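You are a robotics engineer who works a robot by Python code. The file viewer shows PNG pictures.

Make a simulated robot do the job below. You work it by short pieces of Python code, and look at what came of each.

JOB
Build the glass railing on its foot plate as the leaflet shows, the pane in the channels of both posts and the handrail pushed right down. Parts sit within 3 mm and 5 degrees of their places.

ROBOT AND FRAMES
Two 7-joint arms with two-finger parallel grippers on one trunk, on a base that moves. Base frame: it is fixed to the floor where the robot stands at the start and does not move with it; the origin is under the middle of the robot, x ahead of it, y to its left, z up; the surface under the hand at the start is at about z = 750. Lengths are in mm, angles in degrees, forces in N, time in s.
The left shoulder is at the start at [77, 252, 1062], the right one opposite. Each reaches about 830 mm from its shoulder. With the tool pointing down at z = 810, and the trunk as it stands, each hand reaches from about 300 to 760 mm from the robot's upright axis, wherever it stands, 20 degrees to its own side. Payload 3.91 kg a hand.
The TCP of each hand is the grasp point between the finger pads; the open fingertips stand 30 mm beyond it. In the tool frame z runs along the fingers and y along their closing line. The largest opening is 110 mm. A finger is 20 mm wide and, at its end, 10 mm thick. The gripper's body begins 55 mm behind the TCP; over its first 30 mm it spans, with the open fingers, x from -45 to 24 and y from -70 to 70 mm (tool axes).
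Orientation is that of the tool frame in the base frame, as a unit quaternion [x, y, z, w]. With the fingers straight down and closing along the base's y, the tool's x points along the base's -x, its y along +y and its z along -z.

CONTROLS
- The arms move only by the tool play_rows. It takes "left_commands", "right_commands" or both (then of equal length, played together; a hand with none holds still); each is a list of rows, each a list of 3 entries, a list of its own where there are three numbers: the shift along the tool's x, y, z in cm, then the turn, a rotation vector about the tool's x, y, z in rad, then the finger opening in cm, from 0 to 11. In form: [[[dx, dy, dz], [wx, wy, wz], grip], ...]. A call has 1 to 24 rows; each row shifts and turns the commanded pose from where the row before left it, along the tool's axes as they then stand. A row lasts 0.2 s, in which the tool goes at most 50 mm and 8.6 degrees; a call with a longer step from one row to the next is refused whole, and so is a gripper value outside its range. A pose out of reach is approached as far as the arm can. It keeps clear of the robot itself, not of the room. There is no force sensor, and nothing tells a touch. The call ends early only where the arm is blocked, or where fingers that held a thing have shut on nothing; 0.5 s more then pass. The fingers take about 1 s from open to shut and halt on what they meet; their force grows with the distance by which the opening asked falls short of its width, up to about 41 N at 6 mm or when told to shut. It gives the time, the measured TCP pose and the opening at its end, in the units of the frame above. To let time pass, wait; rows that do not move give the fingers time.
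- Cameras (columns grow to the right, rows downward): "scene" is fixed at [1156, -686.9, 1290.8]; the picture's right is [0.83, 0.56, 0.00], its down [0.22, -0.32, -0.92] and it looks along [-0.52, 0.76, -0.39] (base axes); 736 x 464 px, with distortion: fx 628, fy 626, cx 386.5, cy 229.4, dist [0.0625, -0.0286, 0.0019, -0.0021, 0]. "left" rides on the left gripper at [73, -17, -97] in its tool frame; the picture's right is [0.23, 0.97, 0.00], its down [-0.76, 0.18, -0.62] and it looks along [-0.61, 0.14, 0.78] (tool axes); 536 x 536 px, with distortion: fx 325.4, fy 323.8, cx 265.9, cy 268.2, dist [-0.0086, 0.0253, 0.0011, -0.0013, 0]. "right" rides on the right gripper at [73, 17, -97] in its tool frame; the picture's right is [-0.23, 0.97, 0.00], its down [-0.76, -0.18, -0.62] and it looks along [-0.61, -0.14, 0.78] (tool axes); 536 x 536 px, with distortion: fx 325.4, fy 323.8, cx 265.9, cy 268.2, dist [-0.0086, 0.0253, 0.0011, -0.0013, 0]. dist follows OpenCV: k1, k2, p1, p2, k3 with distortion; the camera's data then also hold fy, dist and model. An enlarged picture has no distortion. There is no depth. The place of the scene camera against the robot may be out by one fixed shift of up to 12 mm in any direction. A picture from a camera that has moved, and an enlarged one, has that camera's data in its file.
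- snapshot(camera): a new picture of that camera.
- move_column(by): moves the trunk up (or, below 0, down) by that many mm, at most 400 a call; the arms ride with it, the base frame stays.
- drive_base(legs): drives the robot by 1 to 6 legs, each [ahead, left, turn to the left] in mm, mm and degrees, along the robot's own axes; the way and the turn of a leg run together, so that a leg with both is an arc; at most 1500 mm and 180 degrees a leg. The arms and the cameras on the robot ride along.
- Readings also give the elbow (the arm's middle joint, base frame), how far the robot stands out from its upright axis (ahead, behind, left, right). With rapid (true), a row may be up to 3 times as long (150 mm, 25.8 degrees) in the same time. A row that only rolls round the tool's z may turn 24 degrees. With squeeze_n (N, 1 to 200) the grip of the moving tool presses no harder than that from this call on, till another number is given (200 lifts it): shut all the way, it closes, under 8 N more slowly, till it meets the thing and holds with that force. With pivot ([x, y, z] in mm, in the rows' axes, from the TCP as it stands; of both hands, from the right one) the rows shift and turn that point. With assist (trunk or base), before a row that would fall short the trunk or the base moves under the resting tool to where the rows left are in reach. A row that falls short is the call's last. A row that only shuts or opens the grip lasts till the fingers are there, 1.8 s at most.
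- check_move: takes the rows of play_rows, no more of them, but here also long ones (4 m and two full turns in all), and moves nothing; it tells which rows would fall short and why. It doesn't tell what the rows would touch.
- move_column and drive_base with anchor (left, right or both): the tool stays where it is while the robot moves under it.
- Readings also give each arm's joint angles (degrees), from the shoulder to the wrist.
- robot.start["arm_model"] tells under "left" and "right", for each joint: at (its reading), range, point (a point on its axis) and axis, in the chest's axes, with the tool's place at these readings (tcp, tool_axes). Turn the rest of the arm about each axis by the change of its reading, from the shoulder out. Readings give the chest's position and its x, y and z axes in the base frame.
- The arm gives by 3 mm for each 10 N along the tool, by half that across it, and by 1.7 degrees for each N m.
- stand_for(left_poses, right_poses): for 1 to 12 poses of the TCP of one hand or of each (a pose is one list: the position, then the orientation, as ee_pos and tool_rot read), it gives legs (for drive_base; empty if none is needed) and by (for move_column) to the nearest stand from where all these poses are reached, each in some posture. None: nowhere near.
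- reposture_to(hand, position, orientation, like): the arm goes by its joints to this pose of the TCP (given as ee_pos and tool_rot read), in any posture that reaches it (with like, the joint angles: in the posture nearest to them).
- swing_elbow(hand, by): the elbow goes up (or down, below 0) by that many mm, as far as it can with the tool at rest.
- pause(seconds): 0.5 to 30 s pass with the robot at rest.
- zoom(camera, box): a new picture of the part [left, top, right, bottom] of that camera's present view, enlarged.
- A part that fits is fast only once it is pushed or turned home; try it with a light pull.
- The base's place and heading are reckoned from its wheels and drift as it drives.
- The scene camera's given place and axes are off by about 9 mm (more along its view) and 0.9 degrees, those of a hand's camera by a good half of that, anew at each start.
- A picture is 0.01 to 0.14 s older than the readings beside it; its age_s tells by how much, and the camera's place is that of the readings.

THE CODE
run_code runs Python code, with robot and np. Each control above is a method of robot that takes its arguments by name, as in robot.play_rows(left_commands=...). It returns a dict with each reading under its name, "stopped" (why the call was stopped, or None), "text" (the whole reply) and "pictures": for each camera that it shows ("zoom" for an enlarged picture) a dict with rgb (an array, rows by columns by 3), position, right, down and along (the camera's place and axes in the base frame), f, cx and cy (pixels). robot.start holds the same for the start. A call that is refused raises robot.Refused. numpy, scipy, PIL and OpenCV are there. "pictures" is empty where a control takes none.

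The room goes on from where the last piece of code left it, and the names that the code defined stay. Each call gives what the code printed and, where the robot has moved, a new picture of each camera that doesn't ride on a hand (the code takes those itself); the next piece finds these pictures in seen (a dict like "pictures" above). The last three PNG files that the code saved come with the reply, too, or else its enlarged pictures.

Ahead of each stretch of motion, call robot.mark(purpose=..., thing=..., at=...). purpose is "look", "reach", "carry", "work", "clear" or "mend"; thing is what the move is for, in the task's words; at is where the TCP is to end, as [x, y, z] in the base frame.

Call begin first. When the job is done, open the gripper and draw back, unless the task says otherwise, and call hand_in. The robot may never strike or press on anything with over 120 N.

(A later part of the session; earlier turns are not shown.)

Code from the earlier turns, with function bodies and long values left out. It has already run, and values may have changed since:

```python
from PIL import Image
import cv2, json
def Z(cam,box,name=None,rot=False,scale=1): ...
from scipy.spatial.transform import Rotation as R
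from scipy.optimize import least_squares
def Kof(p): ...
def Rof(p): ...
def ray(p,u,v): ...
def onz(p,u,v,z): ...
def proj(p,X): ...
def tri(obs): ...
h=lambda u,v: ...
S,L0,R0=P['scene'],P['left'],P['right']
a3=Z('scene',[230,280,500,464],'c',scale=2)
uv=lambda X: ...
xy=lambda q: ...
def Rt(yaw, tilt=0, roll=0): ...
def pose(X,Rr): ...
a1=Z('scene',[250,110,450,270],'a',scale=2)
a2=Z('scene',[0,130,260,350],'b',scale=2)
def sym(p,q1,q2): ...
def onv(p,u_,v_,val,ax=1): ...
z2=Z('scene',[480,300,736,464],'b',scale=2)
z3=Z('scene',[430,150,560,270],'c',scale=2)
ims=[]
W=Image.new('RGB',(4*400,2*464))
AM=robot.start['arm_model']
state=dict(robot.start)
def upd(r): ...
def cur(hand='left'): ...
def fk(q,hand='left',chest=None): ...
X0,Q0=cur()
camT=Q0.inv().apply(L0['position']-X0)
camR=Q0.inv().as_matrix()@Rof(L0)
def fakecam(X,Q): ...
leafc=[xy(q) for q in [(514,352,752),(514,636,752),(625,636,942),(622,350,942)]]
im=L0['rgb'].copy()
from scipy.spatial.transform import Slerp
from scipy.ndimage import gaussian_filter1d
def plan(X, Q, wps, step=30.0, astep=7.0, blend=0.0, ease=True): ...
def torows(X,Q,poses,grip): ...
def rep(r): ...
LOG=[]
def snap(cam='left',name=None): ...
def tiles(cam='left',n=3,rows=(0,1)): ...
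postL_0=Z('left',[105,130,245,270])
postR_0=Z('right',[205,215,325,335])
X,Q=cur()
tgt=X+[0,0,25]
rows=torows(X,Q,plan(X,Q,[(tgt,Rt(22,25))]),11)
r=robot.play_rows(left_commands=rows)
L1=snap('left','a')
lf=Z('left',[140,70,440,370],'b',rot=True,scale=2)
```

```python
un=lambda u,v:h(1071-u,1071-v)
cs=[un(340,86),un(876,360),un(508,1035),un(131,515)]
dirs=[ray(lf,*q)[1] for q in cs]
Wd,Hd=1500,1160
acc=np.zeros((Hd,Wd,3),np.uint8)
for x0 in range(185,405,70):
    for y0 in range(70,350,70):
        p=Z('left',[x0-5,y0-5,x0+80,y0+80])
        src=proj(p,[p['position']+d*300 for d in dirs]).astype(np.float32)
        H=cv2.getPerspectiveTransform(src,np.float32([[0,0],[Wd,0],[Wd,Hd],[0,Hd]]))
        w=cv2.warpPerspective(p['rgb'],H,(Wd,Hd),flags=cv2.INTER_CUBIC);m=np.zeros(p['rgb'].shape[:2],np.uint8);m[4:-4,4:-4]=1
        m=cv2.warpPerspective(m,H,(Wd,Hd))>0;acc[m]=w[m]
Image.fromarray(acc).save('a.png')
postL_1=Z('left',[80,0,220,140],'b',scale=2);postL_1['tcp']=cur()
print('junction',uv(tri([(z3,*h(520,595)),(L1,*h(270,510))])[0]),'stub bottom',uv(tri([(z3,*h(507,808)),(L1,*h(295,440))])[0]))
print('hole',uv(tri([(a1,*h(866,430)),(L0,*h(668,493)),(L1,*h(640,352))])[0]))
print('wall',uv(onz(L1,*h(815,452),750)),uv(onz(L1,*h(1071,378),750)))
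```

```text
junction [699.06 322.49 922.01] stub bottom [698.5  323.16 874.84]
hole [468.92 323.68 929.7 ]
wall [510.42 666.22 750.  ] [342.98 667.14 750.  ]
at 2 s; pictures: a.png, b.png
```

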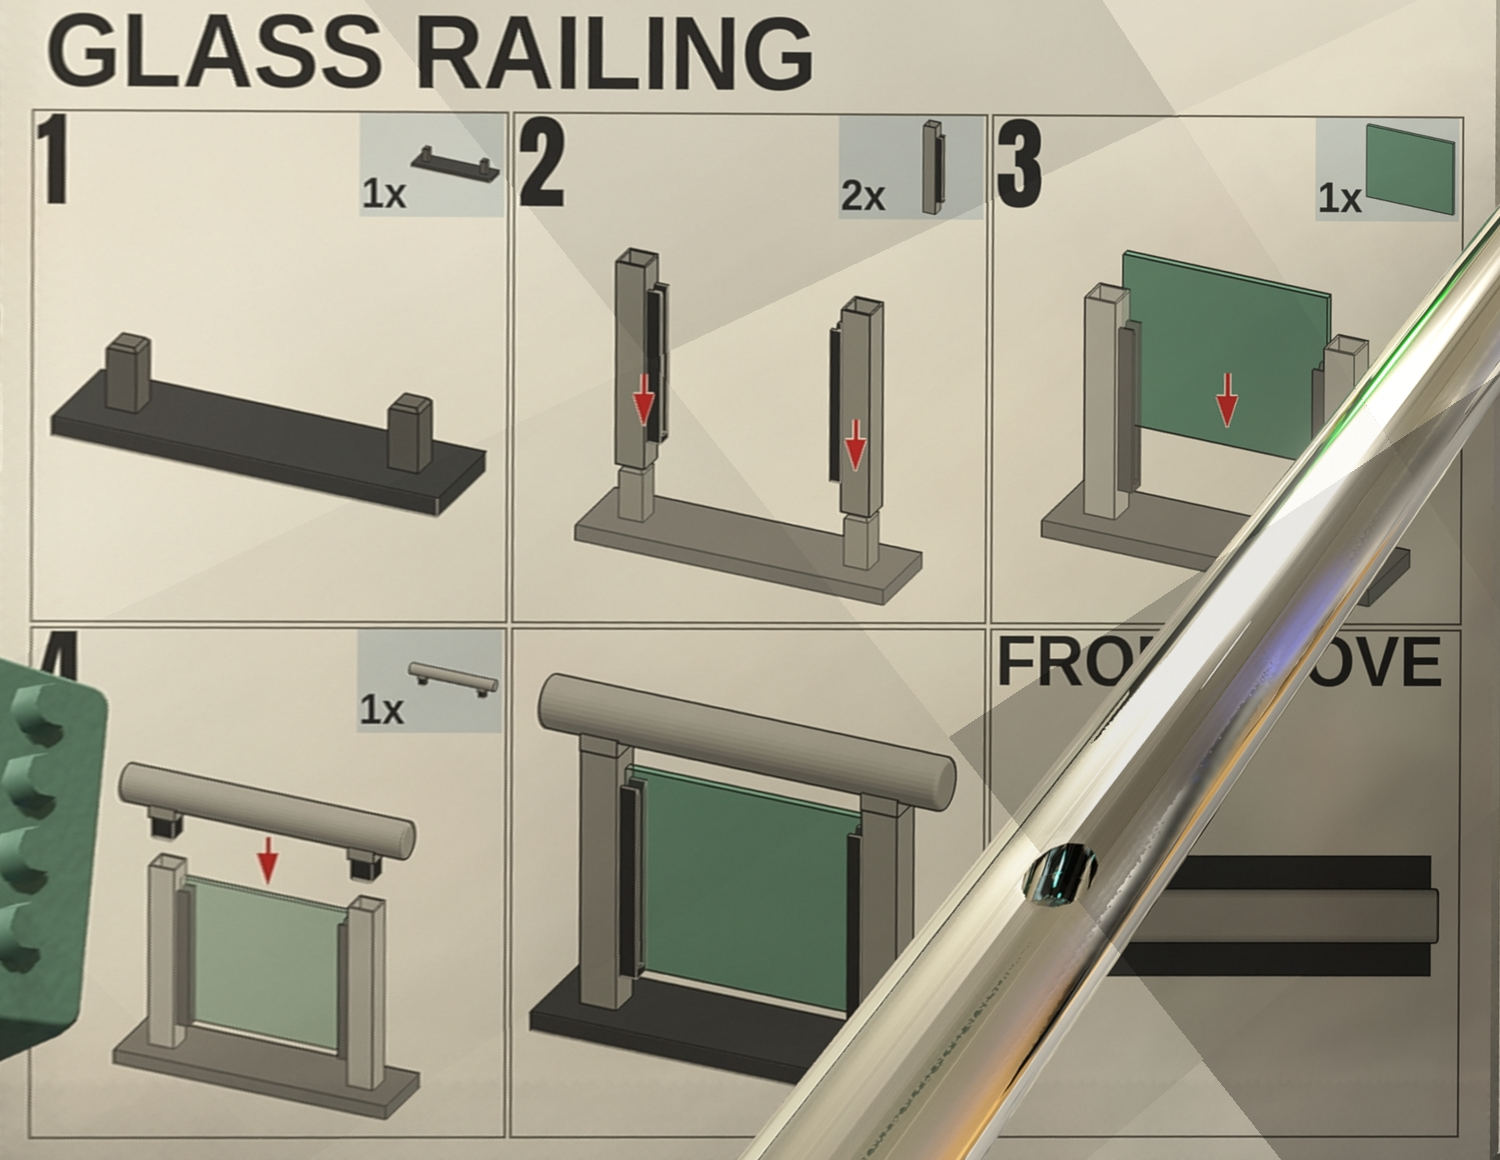

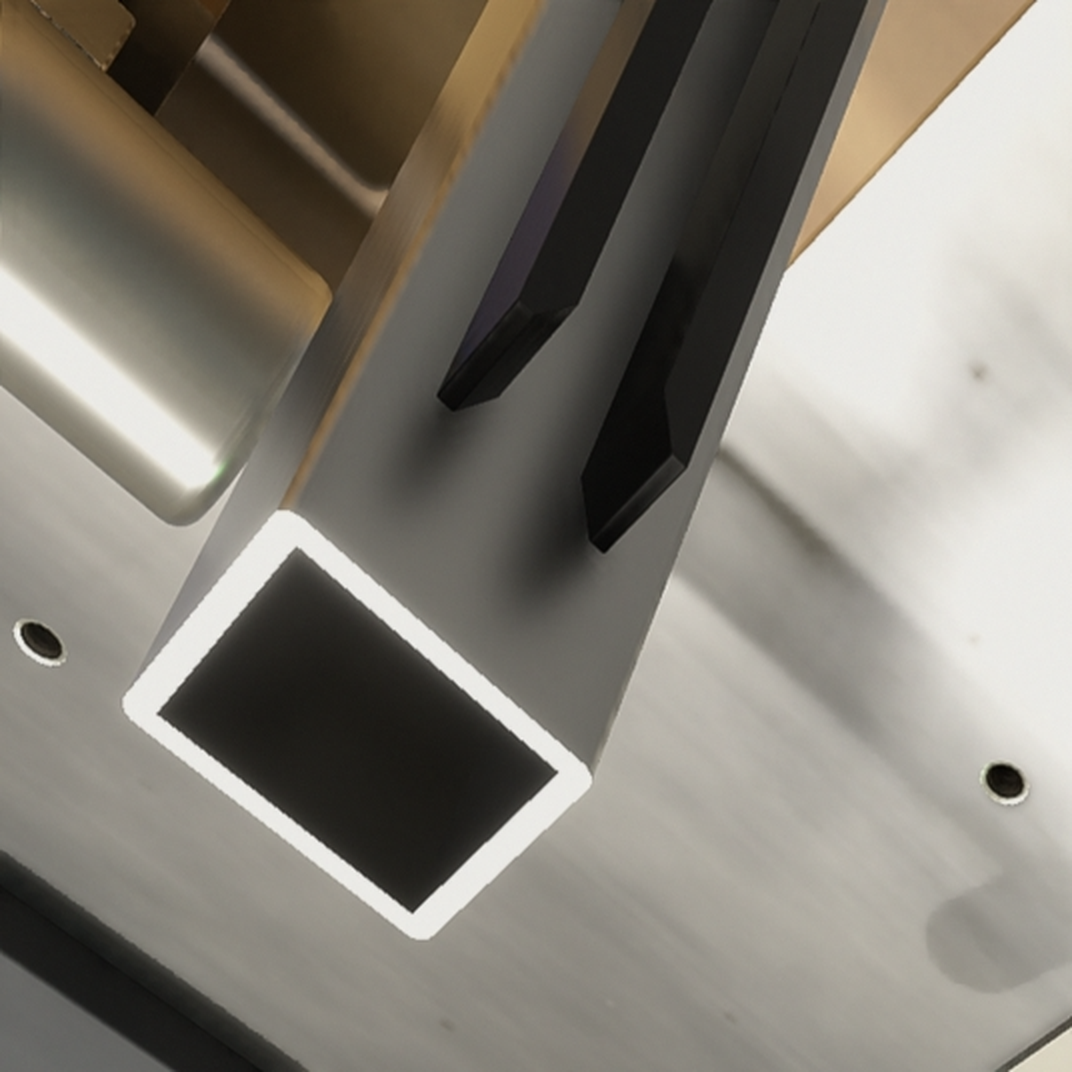

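```python
def leg_to(u_,v_,head):
    x,y,h0=state['robot x, y, heading'];d=xy([u_,v_,0])[:2]-[x,y];ph=np.radians(head-h0);h0=np.radians(h0)
    R0_=np.array([[np.cos(h0),-np.sin(h0)],[np.sin(h0),np.cos(h0)]])
    A=np.eye(2) if abs(ph)<1e-6 else np.array([[np.sin(ph),-(1-np.cos(ph))],[1-np.cos(ph),np.sin(ph)]])/ph
    al=np.linalg.solve(R0_@A,d);return [float(al[0]),float(al[1]),float(np.degrees(ph))]
def tcp_after(u_,v_,head):
    x,y,h0=state['robot x, y, heading'];X,_=cur()
    return [float(k) for k in R.from_euler('z',head-h0,degrees=True).apply(X-[x,y,0])+xy([u_,v_,0])]
lg=leg_to(0,75,-33);print(lg)
robot.mark(purpose='reach',thing='post',at=tcp_after(0,75,-33))
r=robot.drive_base(legs=[lg]);rep(r);print(r['text'])
L2=snap('left','a');R2=snap('right','b');TL2=tiles()
```

```text
[2.6218556517355114, 78.37779852897788, -33.2]
stopped None t 3.9 tcp uv [ 532.8    41.33 1026.1 ] ypr [-12.54 -24.87  -0.17] gap 110.0
 q [139.3, 30.4, -85.7, 110.1, 83.7, -101.7, 99.2] elbow uv [ 473.98  339.91 1151.7 ] chest [75.6, 39.6, 1073.2] base [28.0, 72.3, -34.3]
t: 3.9
left_ee_pos: [522.6, -111.7, 1026.1]
left_tool_rot: [0.107, 0.971, -0.025, 0.214]
left_finger_gap: 110.0
left_joint angles: [139.3, 30.4, -85.7, 110.1, 83.7, -101.7, 99.2]
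left_elbow: [551.0, 191.3, 1151.7]
right_ee_pos: [194.4, -250.0, 1048.8]
right_tool_rot: [0.297, 0.955, 0.0, -0.001]
right_finger_gap: 110.3
right_joint angles: [125.5, 38.9, -54.0, 132.4, -60.4, 115.1, -78.9]
right_elbow: [61.5, -490.3, 1094.6]
trunk travel left (down, up): [-325.0, 189.0]
robot x, y, heading: [28.0, 72.3, -34.3]
stands out: [557.0, 311.0, 456.0, 519.0]
chest position: [75.6, 39.6, 1073.2]
chest axes: [[0.6965, -0.4794, -0.5339], [0.567, 0.8237, 0.0001], [0.4398, -0.3028, 0.8455]]
at 4 s; pictures: scene, a.png, b.png
```

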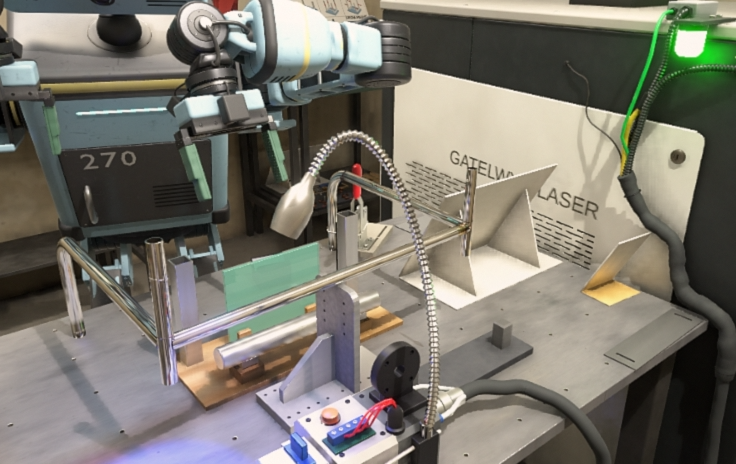

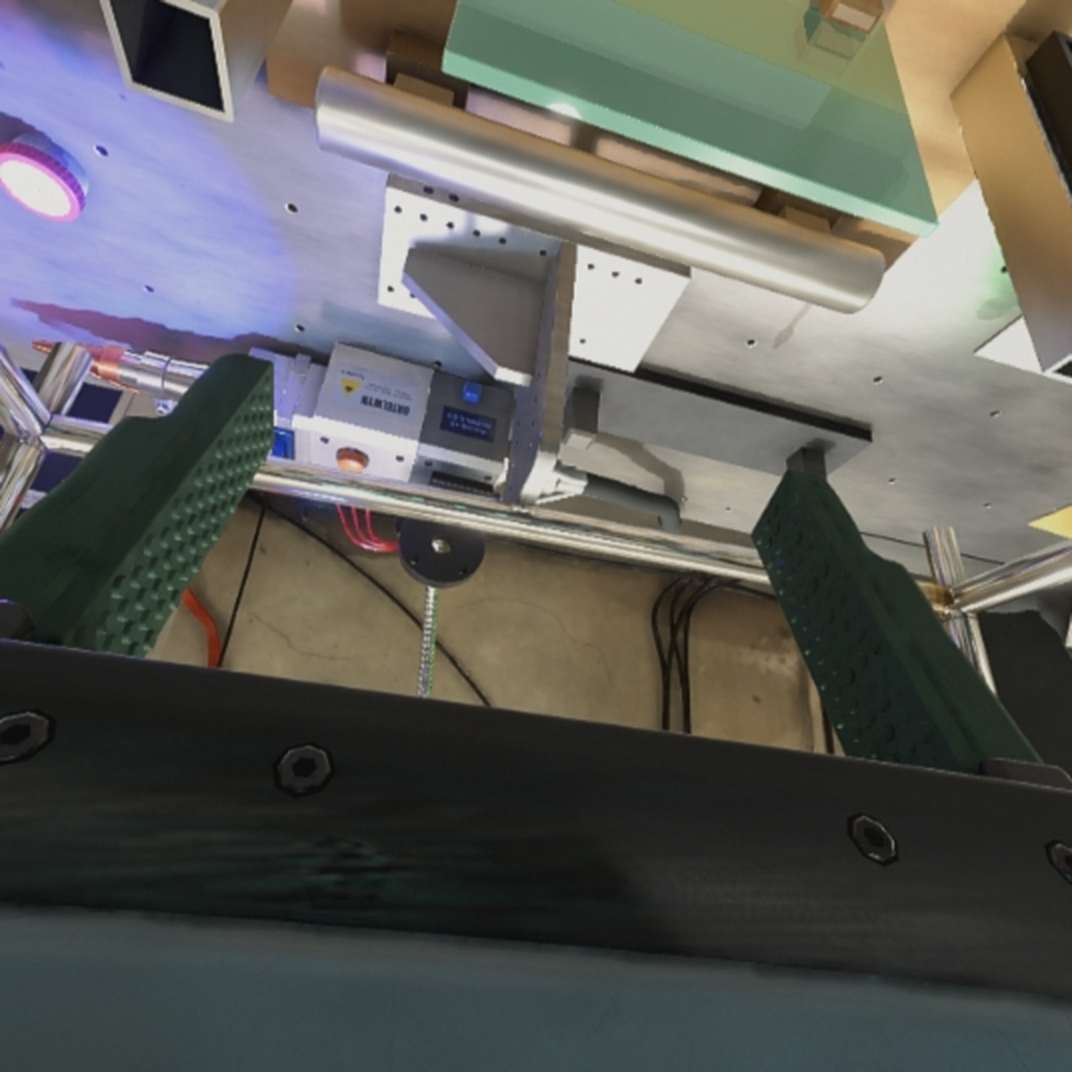

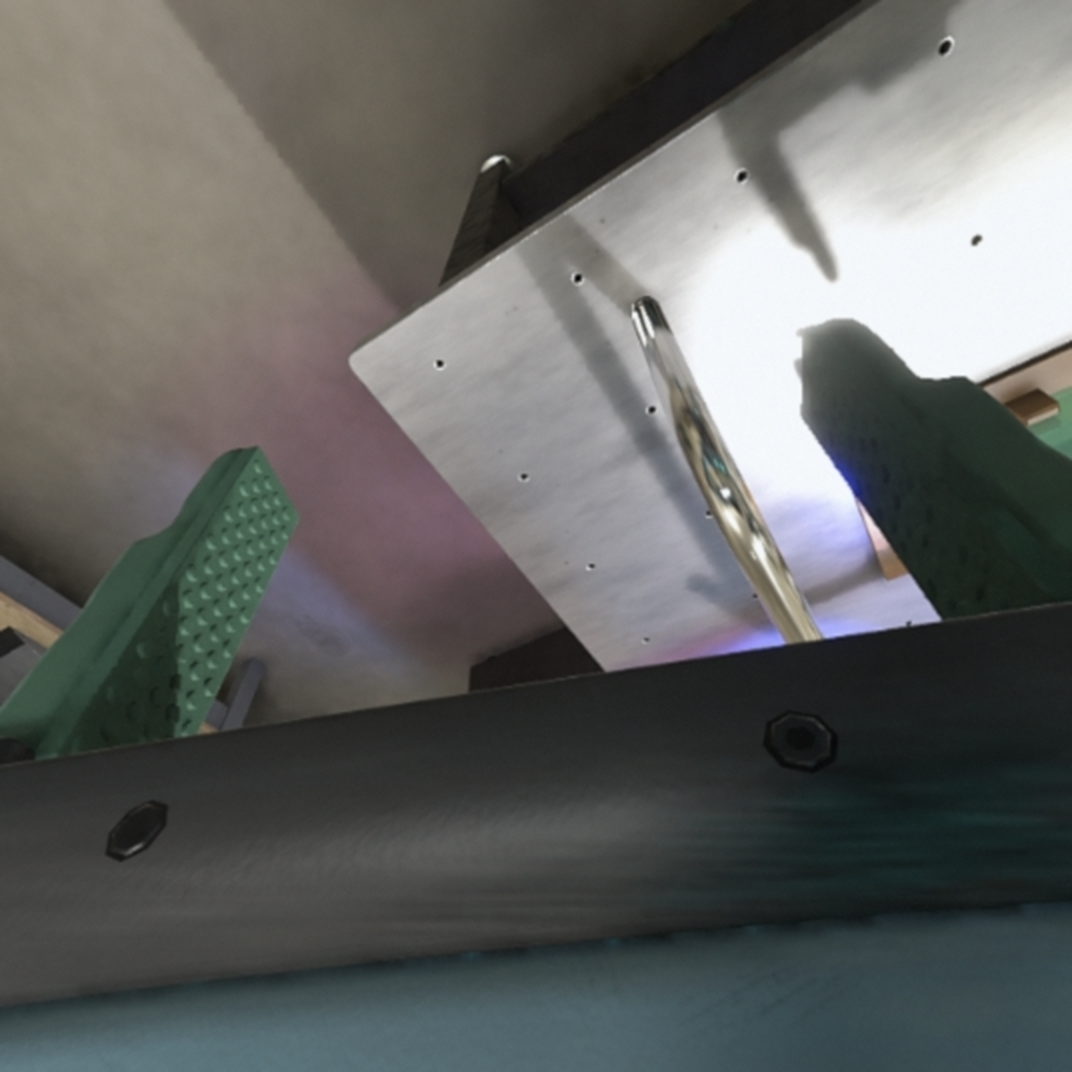

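```python
def torob(X):
    x,y,h0=state['robot x, y, heading'];return R.from_euler('z',-h0,degrees=True).apply(np.array(X)-[x,y,0])
print('foot',uv(onz(R2,*h(497,168),0)))
for z in [100,150,200,300]:
    print(z,'stretcher',uv(onz(R2,*h(507,182),z)),uv(onz(R2,*h(750,1),z)))
for z in [0,150,300,450]:
    print(z,'top edge of view (robot frame)',[torob(onz(R2,c_,0,z)).round() for c_ in (150,250,350,400)])
# gooseneck: epipolar match
gs=np.array([(430.5,425),(434,380),(434,340),(431,300),(424,260),(414,220),(400,182),(380,152)],float)
gs=np.vstack([np.linspace(gs[i],gs[i+1],20) for i in range(len(gs)-1)])
for q in [(432,590),(428,640),(424,693)]:
    best=min([tri([(L2,*h(*q)),(S,*g_)]) for g_ in gs],key=lambda t:t[1][0]);print('goose',uv(best[0]),best[1])
print('ring centre',uv(tri([(L2,*h(441,546)),(a3,*h(890,455))])[0]))
print('junction R',uv(tri([(L2,*h(30,435)),(a2,*h(678,895))])[0]))
print('plate',[uv(onz(L2,*h(*q),762)) for q in [(872,441),(568,358)]],'spigot R top',uv(onz(L2,*h(580,438),802)))
zz=Z('scene',[40,200,260,340],'a',scale=2)
zz2=Z('right',[200,0,460,260],'b',scale=2)
sp2=Z('left',[230,150,350,270],'c',scale=2)
```

```text
foot [ 323.29 -283.92    0.  ]
100 stretcher [ 334.35 -269.26  100.  ] [323.6  94.1 100. ]
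150 stretcher [ 327.72 -263.34  150.  ] [317.48  82.66 150.  ]
200 stretcher [ 321.09 -257.43  200.  ] [311.36  71.21 200.  ]
300 stretcher [ 307.83 -245.6   300.  ] [299.13  48.32 300.  ]
0 top edge of view (robot frame) [array([ 162., -452.,    0.]), array([ 222., -190.,    0.]), array([285.,  74.,   0.]), array([318., 205.,   0.])]
150 top edge of view (robot frame) [array([ 173., -413.,  150.]), array([ 226., -185.,  150.]), array([280.,  44., 150.]), array([309., 158., 150.])]
300 top edge of view (robot frame) [array([ 185., -374.,  300.]), array([ 229., -180.,  300.]), array([275.,  14., 300.]), array([299., 111., 300.])]
450 top edge of view (robot frame) [array([ 196., -335.,  450.]), array([ 232., -176.,  450.]), array([271., -16., 450.]), array([290.,  64., 450.])]
goose [914.36  51.57 894.64] [0.2, 0.2]
goose [907.72  55.26 937.96] [0.2, 0.2]
goose [898.16  58.14 979.73] [0.1, 0.1]
ring centre [862.56  46.17 877.7 ]
junction R [ 732.34 -155.76  927.77]
plate [array([762.3 , 355.07, 762.  ]), array([763.93, 105.12, 762.  ])] spigot R top [797.54 128.7  802.  ]
at 4 s; pictures: a.png, b.png, c.png
```

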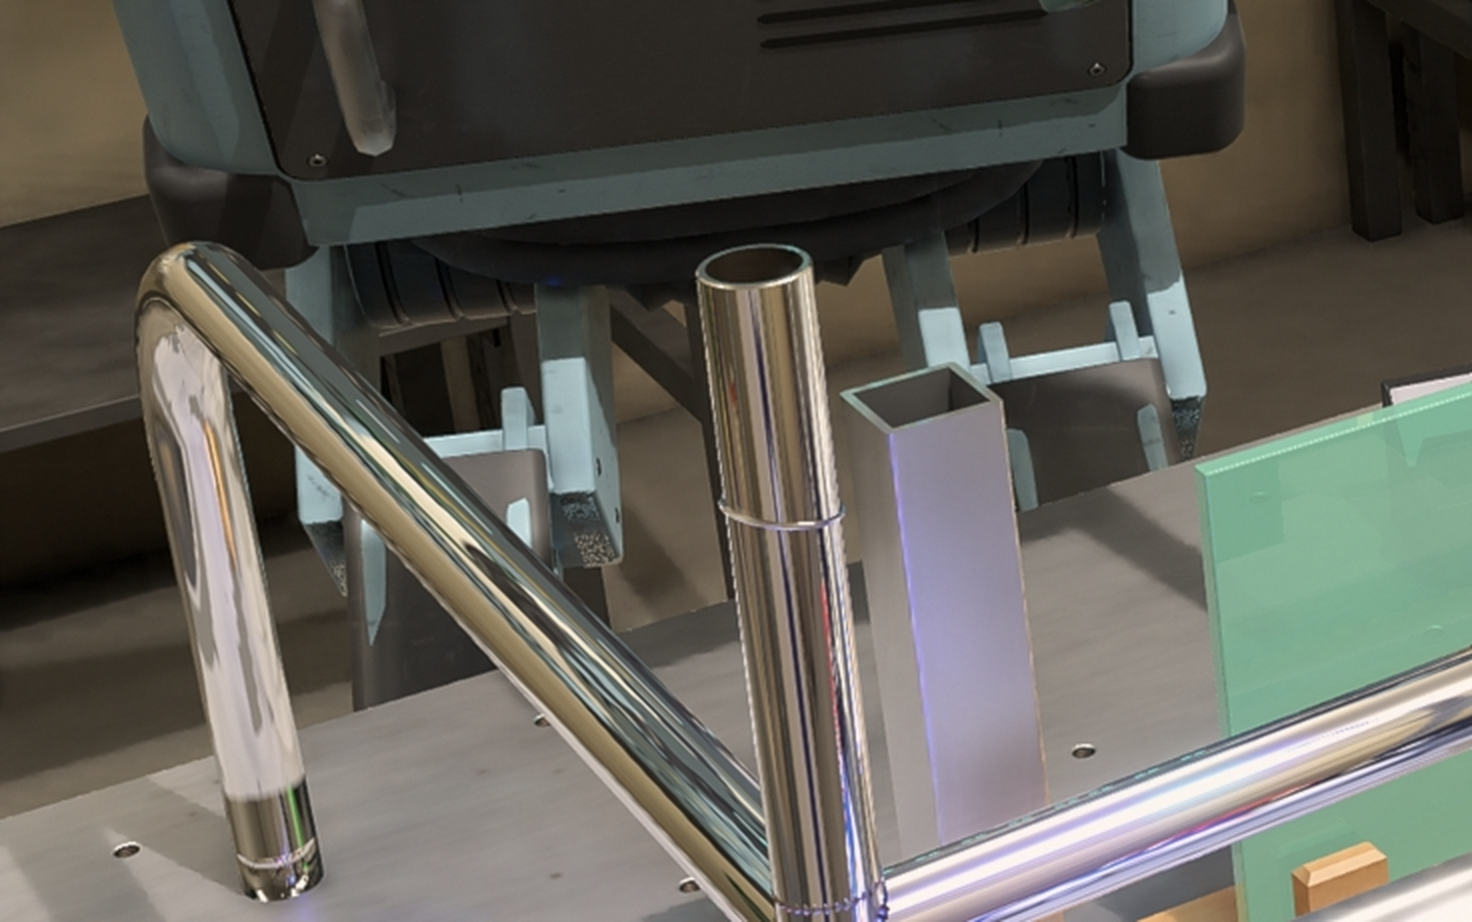

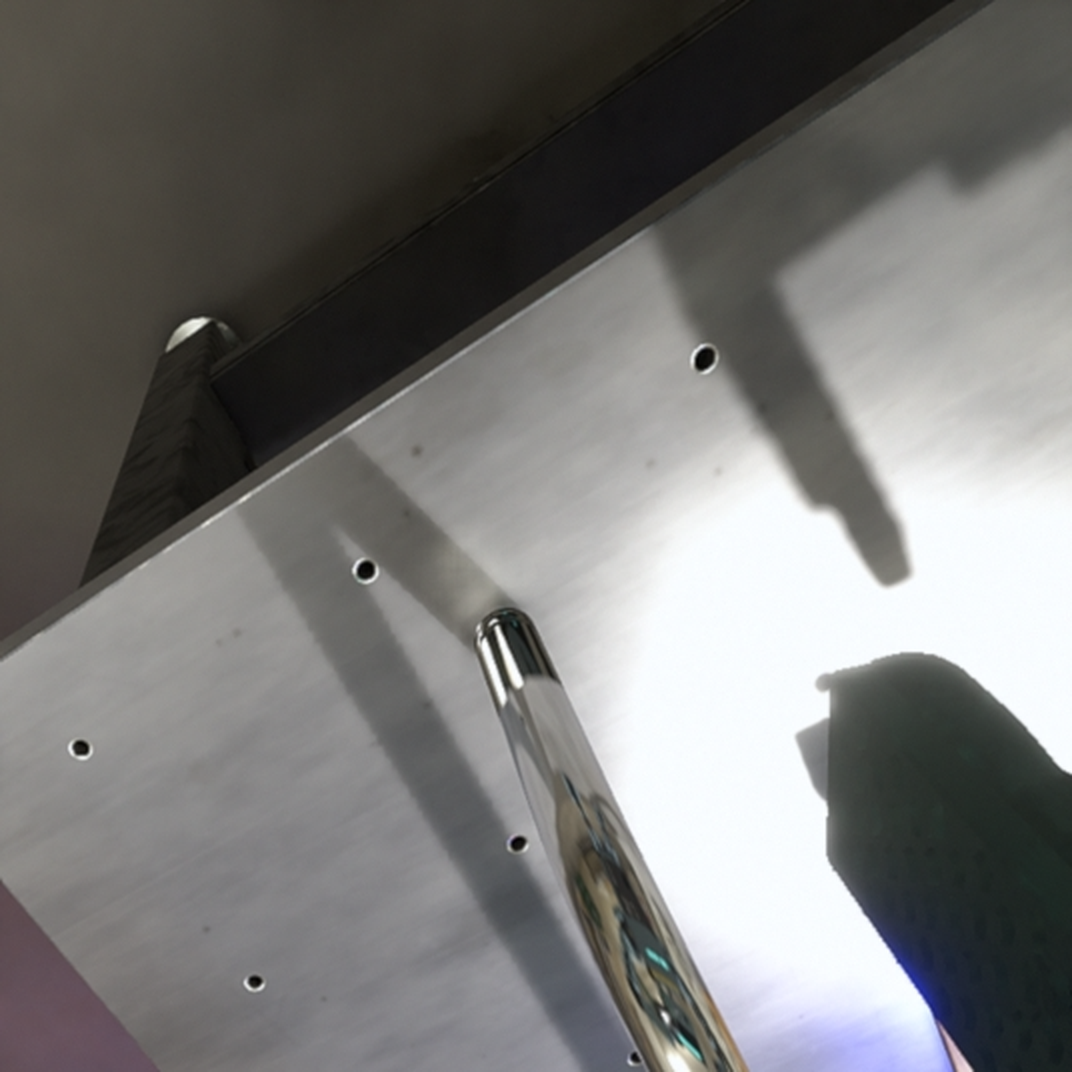

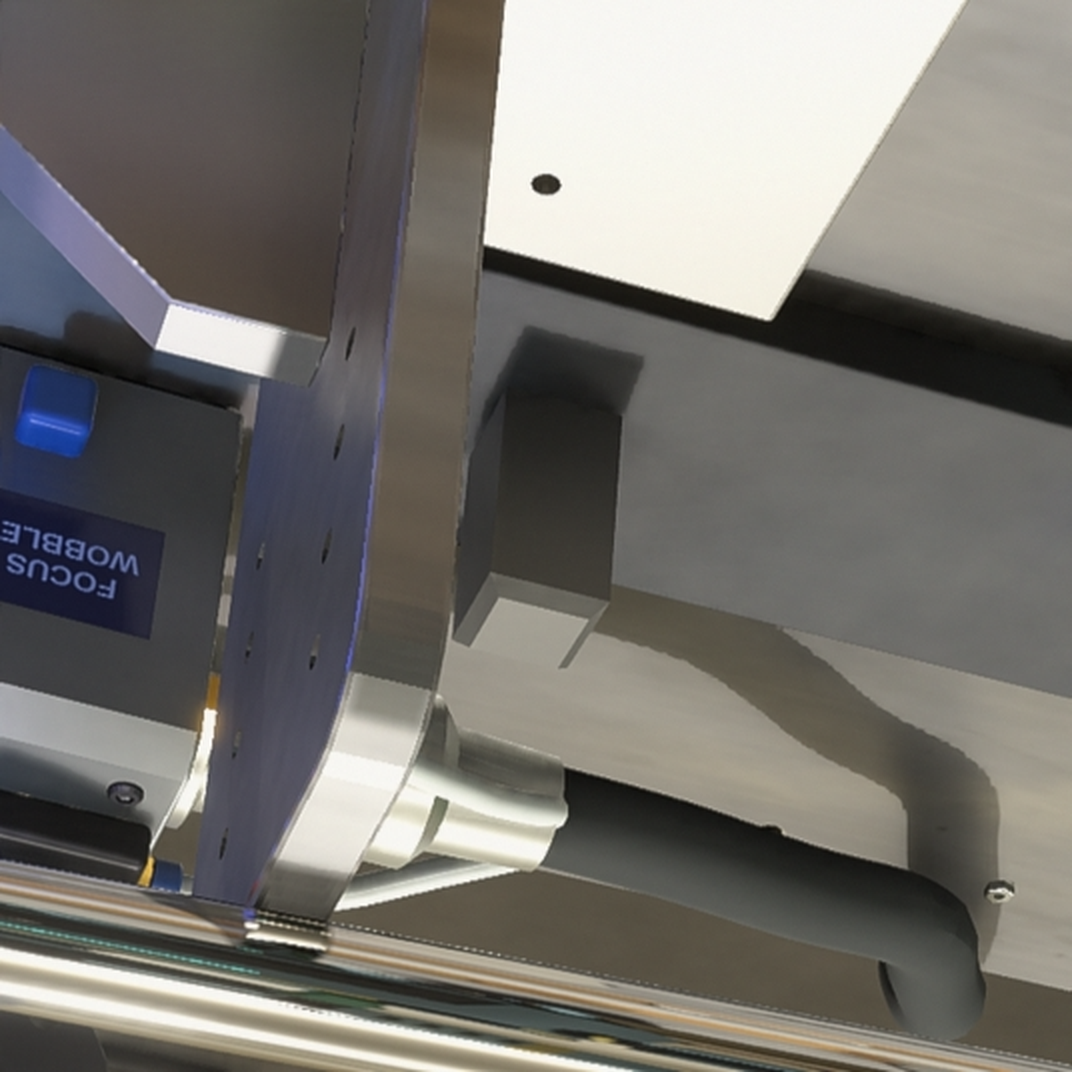

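```python
X,Q=cur('right')
rows=[[[0,0,0],[0,0,-np.radians(a_)],11] for a_ in (12,21,12)]
print(robot.check_move(right_commands=rows)['text'])
robot.mark(purpose='look',thing='gap between base and table shelf',at=[float(v) for v in X])
r=robot.play_rows(right_commands=rows);rep(r)
R3=snap('right','a')
zz2=Z('right',[230,0,480,200],'b',scale=2)
```

```text
every row is in reach
stopped None t 5.0 tcp uv [ 532.87   41.45 1026.  ] ypr [-12.54 -24.87  -0.17] gap 110.0
 q [139.3, 30.4, -85.7, 110.0, 83.7, -101.7, 99.2] elbow uv [ 473.98  339.91 1151.7 ] chest [75.7, 39.8, 1073.1] base [28.1, 72.4, -34.4]
at 5 s; pictures: scene, a.png, b.png
```

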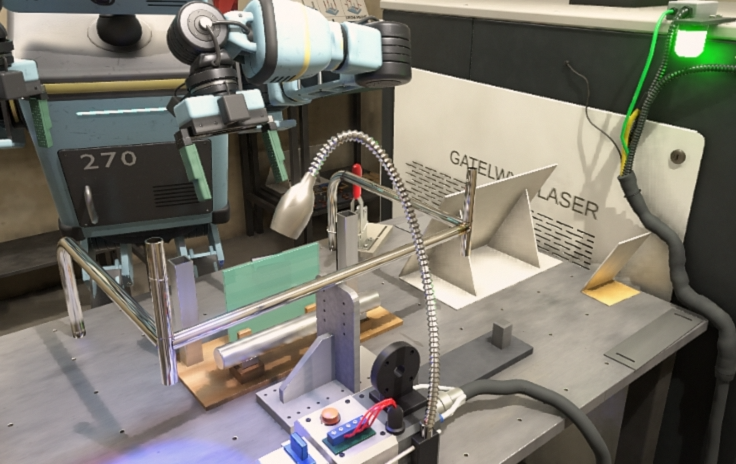

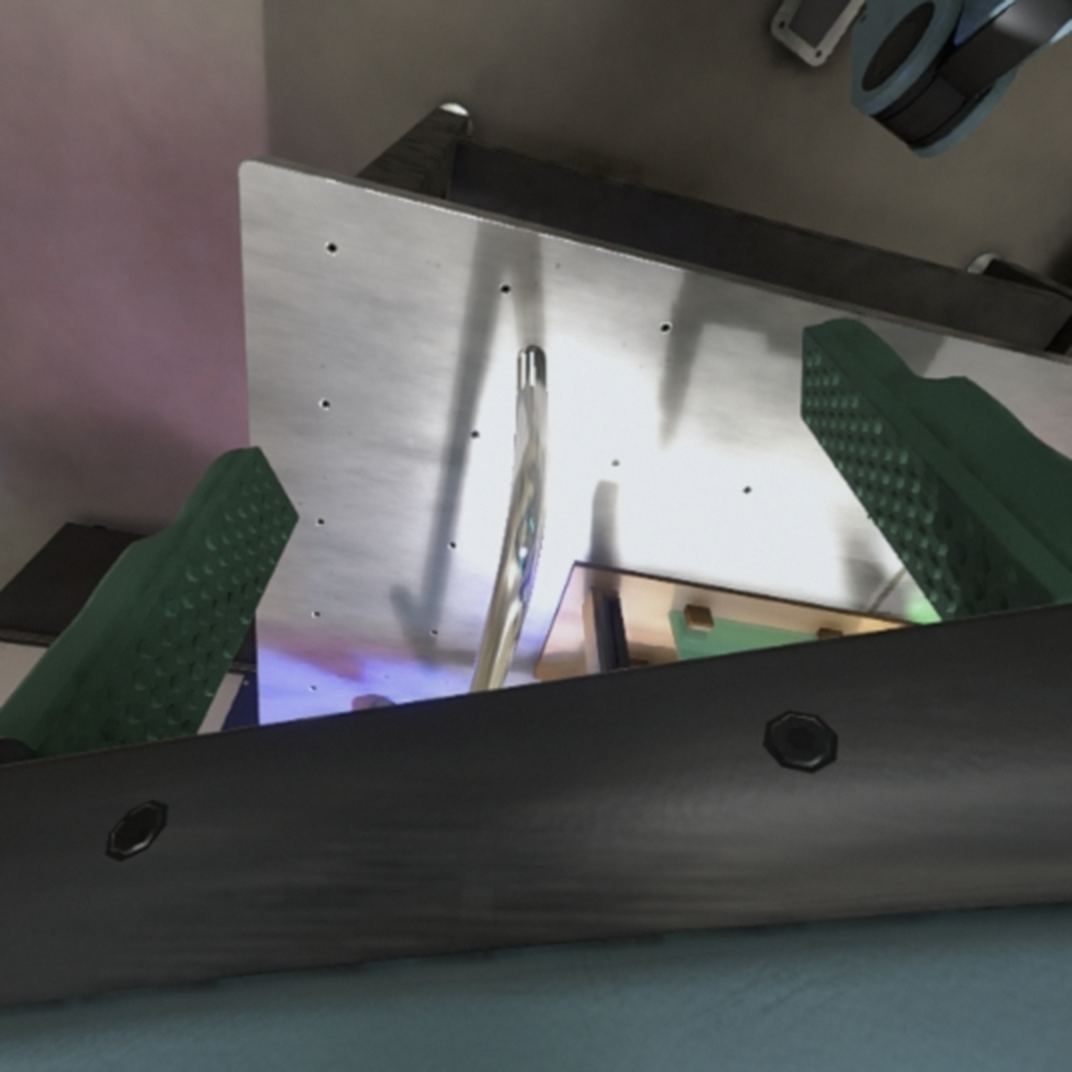

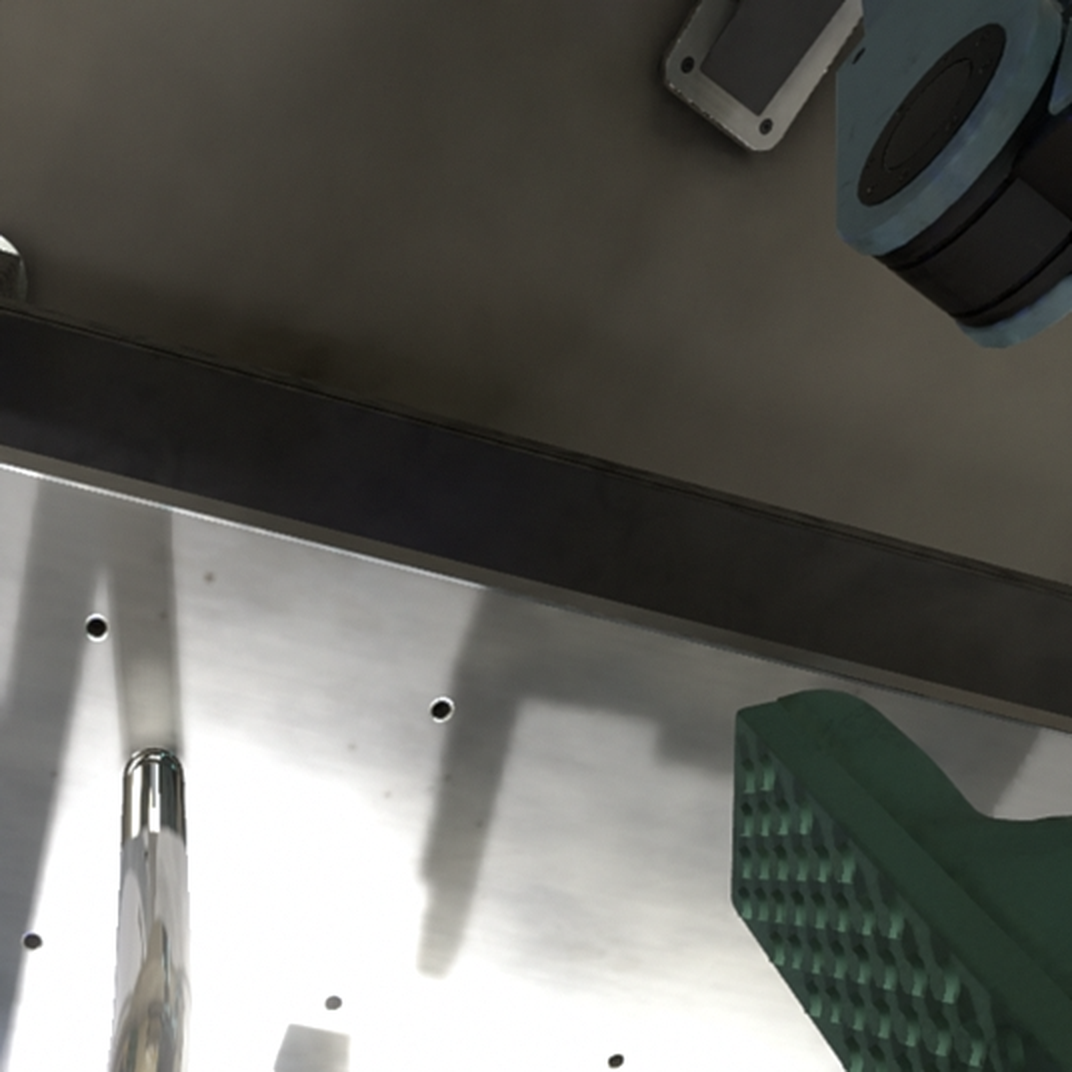

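```python
print('foot',[torob(onz(R3,*h(*q),25)).round() for q in [(772,32),(818,67)]])
for z in [350,400,450]:
    print(z,'knee',[torob(onz(R3,*h(*q),z)).round() for q in [(862,112),(930,157),(897,45)]])
# arm planning model
CH0=(np.array([63.4,0,1073.]),np.array(robot.start['chest axes']).T)
def chest_at(u_,v_,head):
    Rz=R.from_euler('z',head,degrees=True).as_matrix();return (Rz@CH0[0]+xy([u_,v_,0]),Rz@CH0[1])
LO,HI=np.array(AM['left']['range']).T
def ik(X,Q,q0,chest=None,ez=None):
    def f(q):
        t,Ro,pts,_=fk(q,'left',chest)
        e=list(t-X)+list(R.from_matrix(Ro@Q.as_matrix().T).as_rotvec()*200)+list((q-q0)*0.01)
        if ez is not None: e.append((pts[3][2]-ez)*0.05)
        return e
    s=least_squares(f,np.clip(q0,LO+.1,HI-.1),bounds=(LO,HI));return s.x,np.linalg.norm(s.fun[:6])
TY=-16.5
keys=[('pickL',(534,219,905),0,0),('liftL',(560,219,1100),15,0),('overL',(700,240,1110),60,0),('overL2',(793,260,1100),90,0),('placeL',(793,312,910),90,0),
('pickR',(534,-60,905),0,0),('liftR',(534,-50,1100),0,0),('overR',(700,150,1110),-60,0),('overR2',(793,170,1100),-90,0),('placeR',(793,125,910),-90,0),
('pane',(534,80,885),0,0),('paneover',(793,218,1070),0,0),('rail',(605,80,810),0,0),('railplace',(793,218,945),0,0)]
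for st in [(90,60,-34.4),(80,60,-45),(100,30,-38)]:
    ch=chest_at(*st);q=np.array(state['left_joint angles']);print(st,'shoulder',uv(fk(q,'left',ch)[2][1]))
    for n,p_,yaw,tilt in keys:
        q,e=ik(xy(p_),Rt(TY+yaw,tilt),q,ch,1180);print('  ',n,q.round(),round(e,1),'elbow',uv(fk(q,'left',ch)[2][3]).round())
```

```text
foot [array([97., 73., 25.]), array([ 91., 155.,  25.])]
350 knee [array([142., 116., 350.]), array([132., 210., 350.]), array([ 89., 102., 350.])]
400 knee [array([149.,  96., 400.]), array([140., 183., 400.]), array([ 99.,  82., 400.])]
450 knee [array([156.,  75., 450.]), array([148., 157., 450.]), array([110.,  62., 450.])]
(90, 60, -34.4) shoulder [ 243.87  275.12 1062.32]
   pickL [ 170.   63. -137.  136.  102.  -74.   81.] 0.0 elbow [ 457.  507. 1174.]
   liftL [ 162.   61.  -95.  115.  121. -108.   91.] 0.0 elbow [ 468.  493. 1181.]
   overL [ 154.   52.  -96.   84.  108. -111.  112.] 0.0 elbow [ 505.  447. 1180.]
   overL2 [ 149.   41.  -97.   55.  101. -110.  122.] 0.0 elbow [ 535.  389. 1180.]
   placeL [ 157.   46. -145.   73.  122.  -72.  118.] 0.0 elbow [ 518.  427. 1178.]
   pickR [ 145.   15. -110.  103.  109.  -72.   99.] 0.0 elbow [ 554.  236. 1180.]
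   liftR [ 142.   15.  -75.   91.  111. -109.  100.] 0.0 elbow [ 554.  238. 1181.]
   overR [ 147.   40.  -88.   80.  106. -112.    1.] 0.0 elbow [ 538.  383. 1179.]
   overR2 [ 146.   31.  -92.   51.  100. -110.  -51.] 0.0 elbow [ 552.  329. 1180.]
   placeR [ 148.   26. -136.   66.  127.  -72.  -48.] 0.0 elbow [ 556.  306. 1178.]
   pane [ 150.   37. -119.  125.  102.  -69.   97.] 0.0 elbow [ 542.  370. 1181.]
   paneover [ 149.   39. -104.   59.  106. -103.   37.] 0.0 elbow [ 540.  376. 1180.]
   rail [ 149.   29. -137.  110.  104.  -53.   85.] 0.0 elbow [ 553.  326. 1179.]
   railplace [ 152.   39. -131.   71.  119.  -79.   38.] 0.0 elbow [ 537.  384. 1180.]
(80, 60, -45) shoulder [ 270.82  243.14 1062.32]
   pickL [ 170.   88. -131.  142.   96.  -93.   82.] 0.5 elbow [ 461.  517. 1073.]
   liftL [ 170.   75.  -98.  121.  122. -115.   96.] 2.2 elbow [ 490.  482. 1143.]
   overL [ 170.   67. -111.   91.  109. -113.  114.] 0.0 elbow [ 511.  448. 1172.]
   overL2 [ 161.   58. -111.   66.  103. -110.  125.] 0.0 elbow [ 541.  400. 1180.]
   placeL [ 167.   67. -147.   80.  109.  -79.  122.] 0.1 elbow [ 520.  448. 1148.]
   pickR [ 147.   29. -114.  113.  107.  -72.  105.] 0.0 elbow [ 583.  232. 1180.]
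   liftR [ 144.   30.  -77.  101.  114. -109.  105.] 0.0 elbow [ 583.  234. 1181.]
   overR [ 157.   56.  -98.   89.  110. -111.    3.] 0.0 elbow [ 548.  390. 1179.]
   overR2 [ 153.   49. -101.   64.  103. -110.  -46.] 0.0 elbow [ 566.  347. 1180.]
   placeR [ 155.   44. -139.   78.  119.  -72.  -42.] 0.0 elbow [ 573.  326. 1179.]
   pane [ 159.   52. -129.  133.  100.  -69.  100.] 0.0 elbow [ 557.  369. 1180.]
   paneover [ 160.   56. -115.   70.  107. -103.   40.] 0.0 elbow [ 548.  388. 1180.]
   rail [ 155.   44. -145.  119.   99.  -53.   89.] 0.0 elbow [ 572.  329. 1179.]
   railplace [ 164.   56. -142.   80.  115.  -79.   41.] 0.0 elbow [ 544.  395. 1180.]
(100, 30, -38) shoulder [ 267.08  235.03 1062.32]
   pickL [ 170.   81. -133.  141.   98.  -88.   79.] 0.3 elbow [ 446.  514. 1103.]
   liftL [ 170.   71. -100.  120.  123. -112.   91.] 0.0 elbow [ 468.  483. 1160.]
   overL [ 165.   62. -106.   90.  110. -111.  111.] 0.0 elbow [ 501.  443. 1180.]
   overL2 [ 156.   52. -104.   64.  103. -110.  123.] 0.0 elbow [ 537.  393. 1180.]
   placeL [ 163.   58. -147.   79.  115.  -75.  118.] 0.0 elbow [ 516.  431. 1167.]
   pickR [ 146.   25. -111.  114.  106.  -72.  104.] 0.0 elbow [ 580.  233. 1180.]
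   liftR [ 143.   25.  -75.  101.  114. -109.  104.] 0.0 elbow [ 580.  235. 1181.]
   overR [ 153.   51.  -93.   88.  109. -111.    2.] 0.0 elbow [ 542.  386. 1179.]
   overR2 [ 150.   43.  -97.   63.  102. -110.  -48.] 0.0 elbow [ 561.  342. 1180.]
   placeR [ 152.   39. -135.   77.  119.  -72.  -44.] 0.0 elbow [ 568.  321. 1179.]
   pane [ 155.   47. -125.  133.  100.  -69.   99.] 0.0 elbow [ 549.  370. 1180.]
   paneover [ 155.   50. -109.   69.  107. -103.   39.] 0.0 elbow [ 543.  381. 1180.]
   rail [ 153.   39. -141.  119.   99.  -53.   88.] 0.0 elbow [ 566.  328. 1179.]
   railplace [ 158.   50. -136.   79.  115.  -79.   39.] 0.0 elbow [ 540.  388. 1180.]
at 5 s; pictures: none, as the robot has not moved
```

```python
lg=leg_to(97,68,state['robot x, y, heading'][2]);print(lg)
robot.mark(purpose='reach',thing='post',at=[float(v) for v in cur()[0]])
r=robot.drive_base(legs=[lg],anchor='left');rep(r);print(r['text'])
L3=snap('left','a');TL3=tiles()
```

```text
[89.12232891226405, 18.908221318793753, 0.0]
stopped None t 7.8 tcp uv [ 529.73   42.19 1026.5 ] ypr [-12.54 -24.87  -0.17] gap 110.0
 q [141.5, 28.8, -82.6, 124.7, 91.3, -105.3, 116.0] elbow uv [ 560.03  326.5  1168.9 ] chest [157.8, 6.0, 1073.5] base [106.7, 42.4, -34.4]
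t: 7.8
left_ee_pos: [519.9, -110.0, 1026.5]
left_tool_rot: [0.107, 0.971, -0.025, 0.214]
left_finger_gap: 110.0
left_joint angles: [141.5, 28.8, -82.6, 124.7, 91.3, -105.3, 116.0]
left_elbow: [629.7, 154.0, 1168.9]
right_ee_pos: [278.1, -284.7, 1050.0]
right_tool_rot: [-0.089, 0.996, -0.001, 0.0]
right_finger_gap: 110.3
right_joint angles: [137.1, 43.8, -66.9, 132.3, -58.6, 106.1, -129.5]
right_elbow: [115.1, -525.1, 1137.5]
trunk travel left (down, up): [-325.0, 189.0]
robot x, y, heading: [106.7, 42.4, -34.4]
stands out: [468.0, 311.0, 449.0, 536.0]
chest position: [157.8, 6.0, 1073.5]
chest axes: [[0.6975, -0.4784, -0.5335], [0.5657, 0.8246, 0.0001], [0.4399, -0.3018, 0.8458]]
at 8 s; pictures: scene, a.png
```

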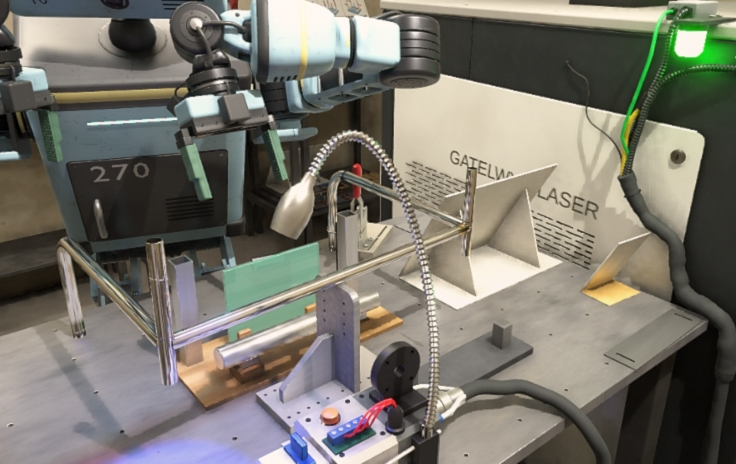

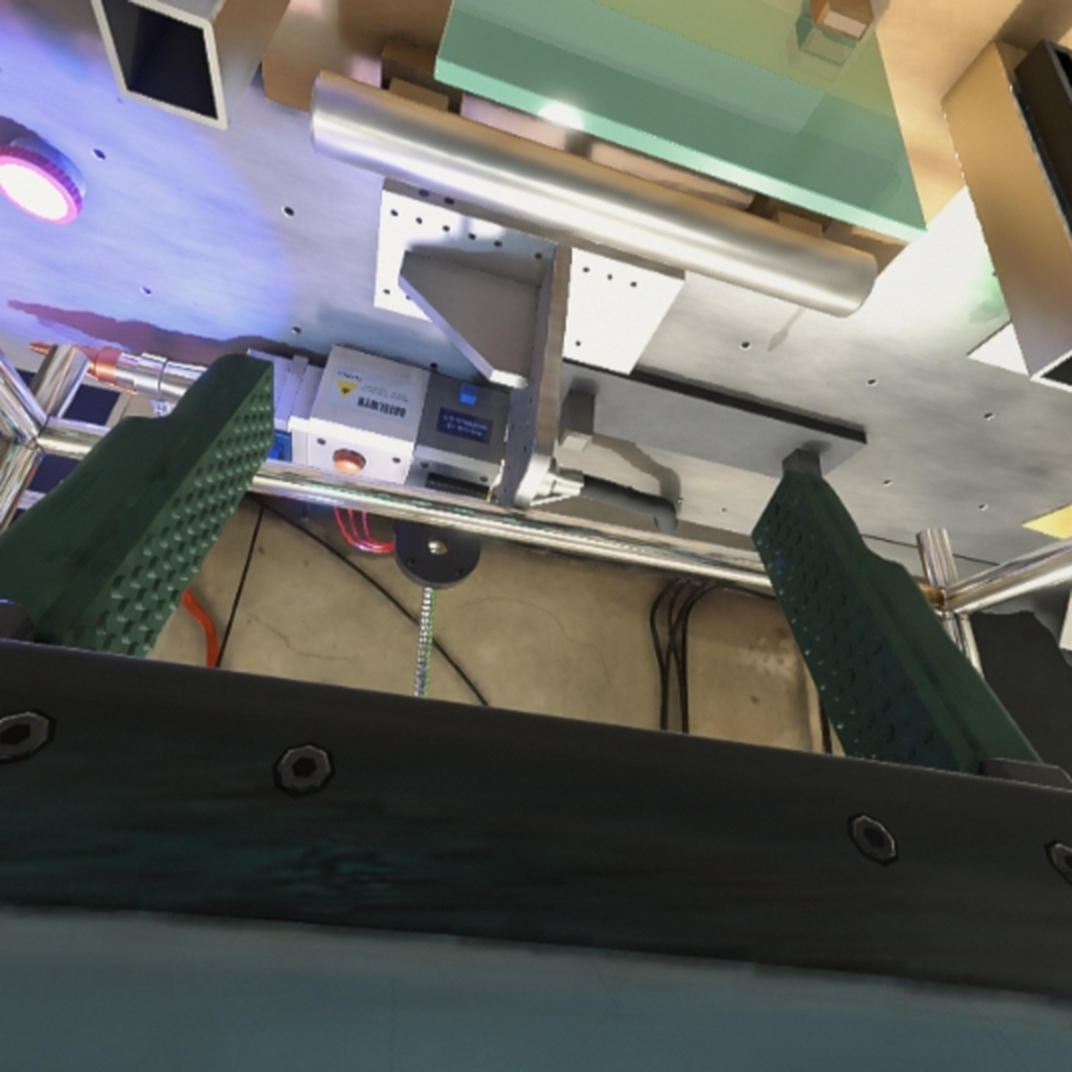

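```python
for p in [L0,L1,L2,L3]:
    X,Q=p['tcp'];print(Q.inv().apply(p['position']-X),np.degrees(R.from_matrix(camR.T@Q.inv().as_matrix()@Rof(p)).as_rotvec()))
print('R0',[uv(onz(R0,*h(*q),750))[:2].round(1) for q in [(79,45),(296,64),(503,78),(705,91),(906,101),(150,268),(327,278),(500,287),(669,296),(836,303),(198,424),(349,430),(364,545),(493,638)]])
print('L0',[uv(onz(L0,*h(*q),750))[:2].round(1) for q in [(474,50),(556,357),(476,486),(414,587),(276,534),(950,375),(928,557)]])
print('L1',[uv(onz(L1,*h(*q),750))[:2].round(1) for q in [(563,93),(424,205),(323,287),(169,167),(852,137),(668,241),(434,372)]])
print('L3',[uv(onz(L3,*h(*q),750))[:2].round(1) for q in [(99,154),(288,211),(147,291),(296,330),(745,345),(872,382),(989,415),(887,483),(983,506)]])
print('S',[uv(onz(S,*h(*q),750))[:2].round(1) for q in [(20,850),(193,784),(244,862),(147,718),(470,876),(1131,778),(1039,840),(932,910),(1100,669),(1172,629),(922,658)]])
```

```text
[ 71.83 -17.36 -99.2 ] [ 0. -0.  0.]
[ 73.5  -16.9  -99.12] [ 0.02 -0.04 -0.03]
[ 73.03 -17.96 -99.06] [ 0.03 -0.05 -0.02]
[ 72.76 -17.7  -98.06] [ 0.01  0.16 -0.08]
R0 [array([ 308.1, -291. ]), array([ 307.3, -189.4]), array([306.3, -87.8]), array([305.8,  14. ]), array([304.9, 116.4]), array([ 410.1, -291. ]), array([ 409.4, -189. ]), array([408.6, -86.7]), array([408. ,  15.2]), array([406.2, 117.3]), array([ 513. , -290.3]), array([ 511.8, -188. ]), array([ 614.9, -188.1]), array([716.7, -84.5])]
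L0 [array([411.7, 214.4]), array([512.8, 316. ]), array([613.5, 316.3]), array([715.7, 317. ]), array([716.5, 215.6]), array([410.2, 517.6]), array([509.7, 619.9])]
L1 [array([510.1, 315.7]), array([610.9, 316.2]), array([713.4, 317.2]), array([713.4, 215.3]), array([408.9, 416.2]), array([509.5, 416.6]), array([712.3, 417.5])]
L3 [array([ 719.1, -184.9]), array([718.1, -83.8]), array([ 821.1, -183.8]), array([820.4, -83.3]), array([715.1, 219.9]), array([714. , 321.5]), array([712.3, 421.9]), array([815.4, 423.9]), array([812.1, 523.7])]
S [array([ 504.8, -286.2]), array([ 505.5, -185. ]), array([ 606.2, -184.5]), array([ 403.6, -186.9]), array([707.8, -83.8]), array([906.5, 310.6]), array([908.2, 211.9]), array([908.4, 114.2]), array([808.2, 406.3]), array([807.4, 502.9]), array([709. , 308.9])]
at 8 s; pictures: none, as the robot has not moved
```

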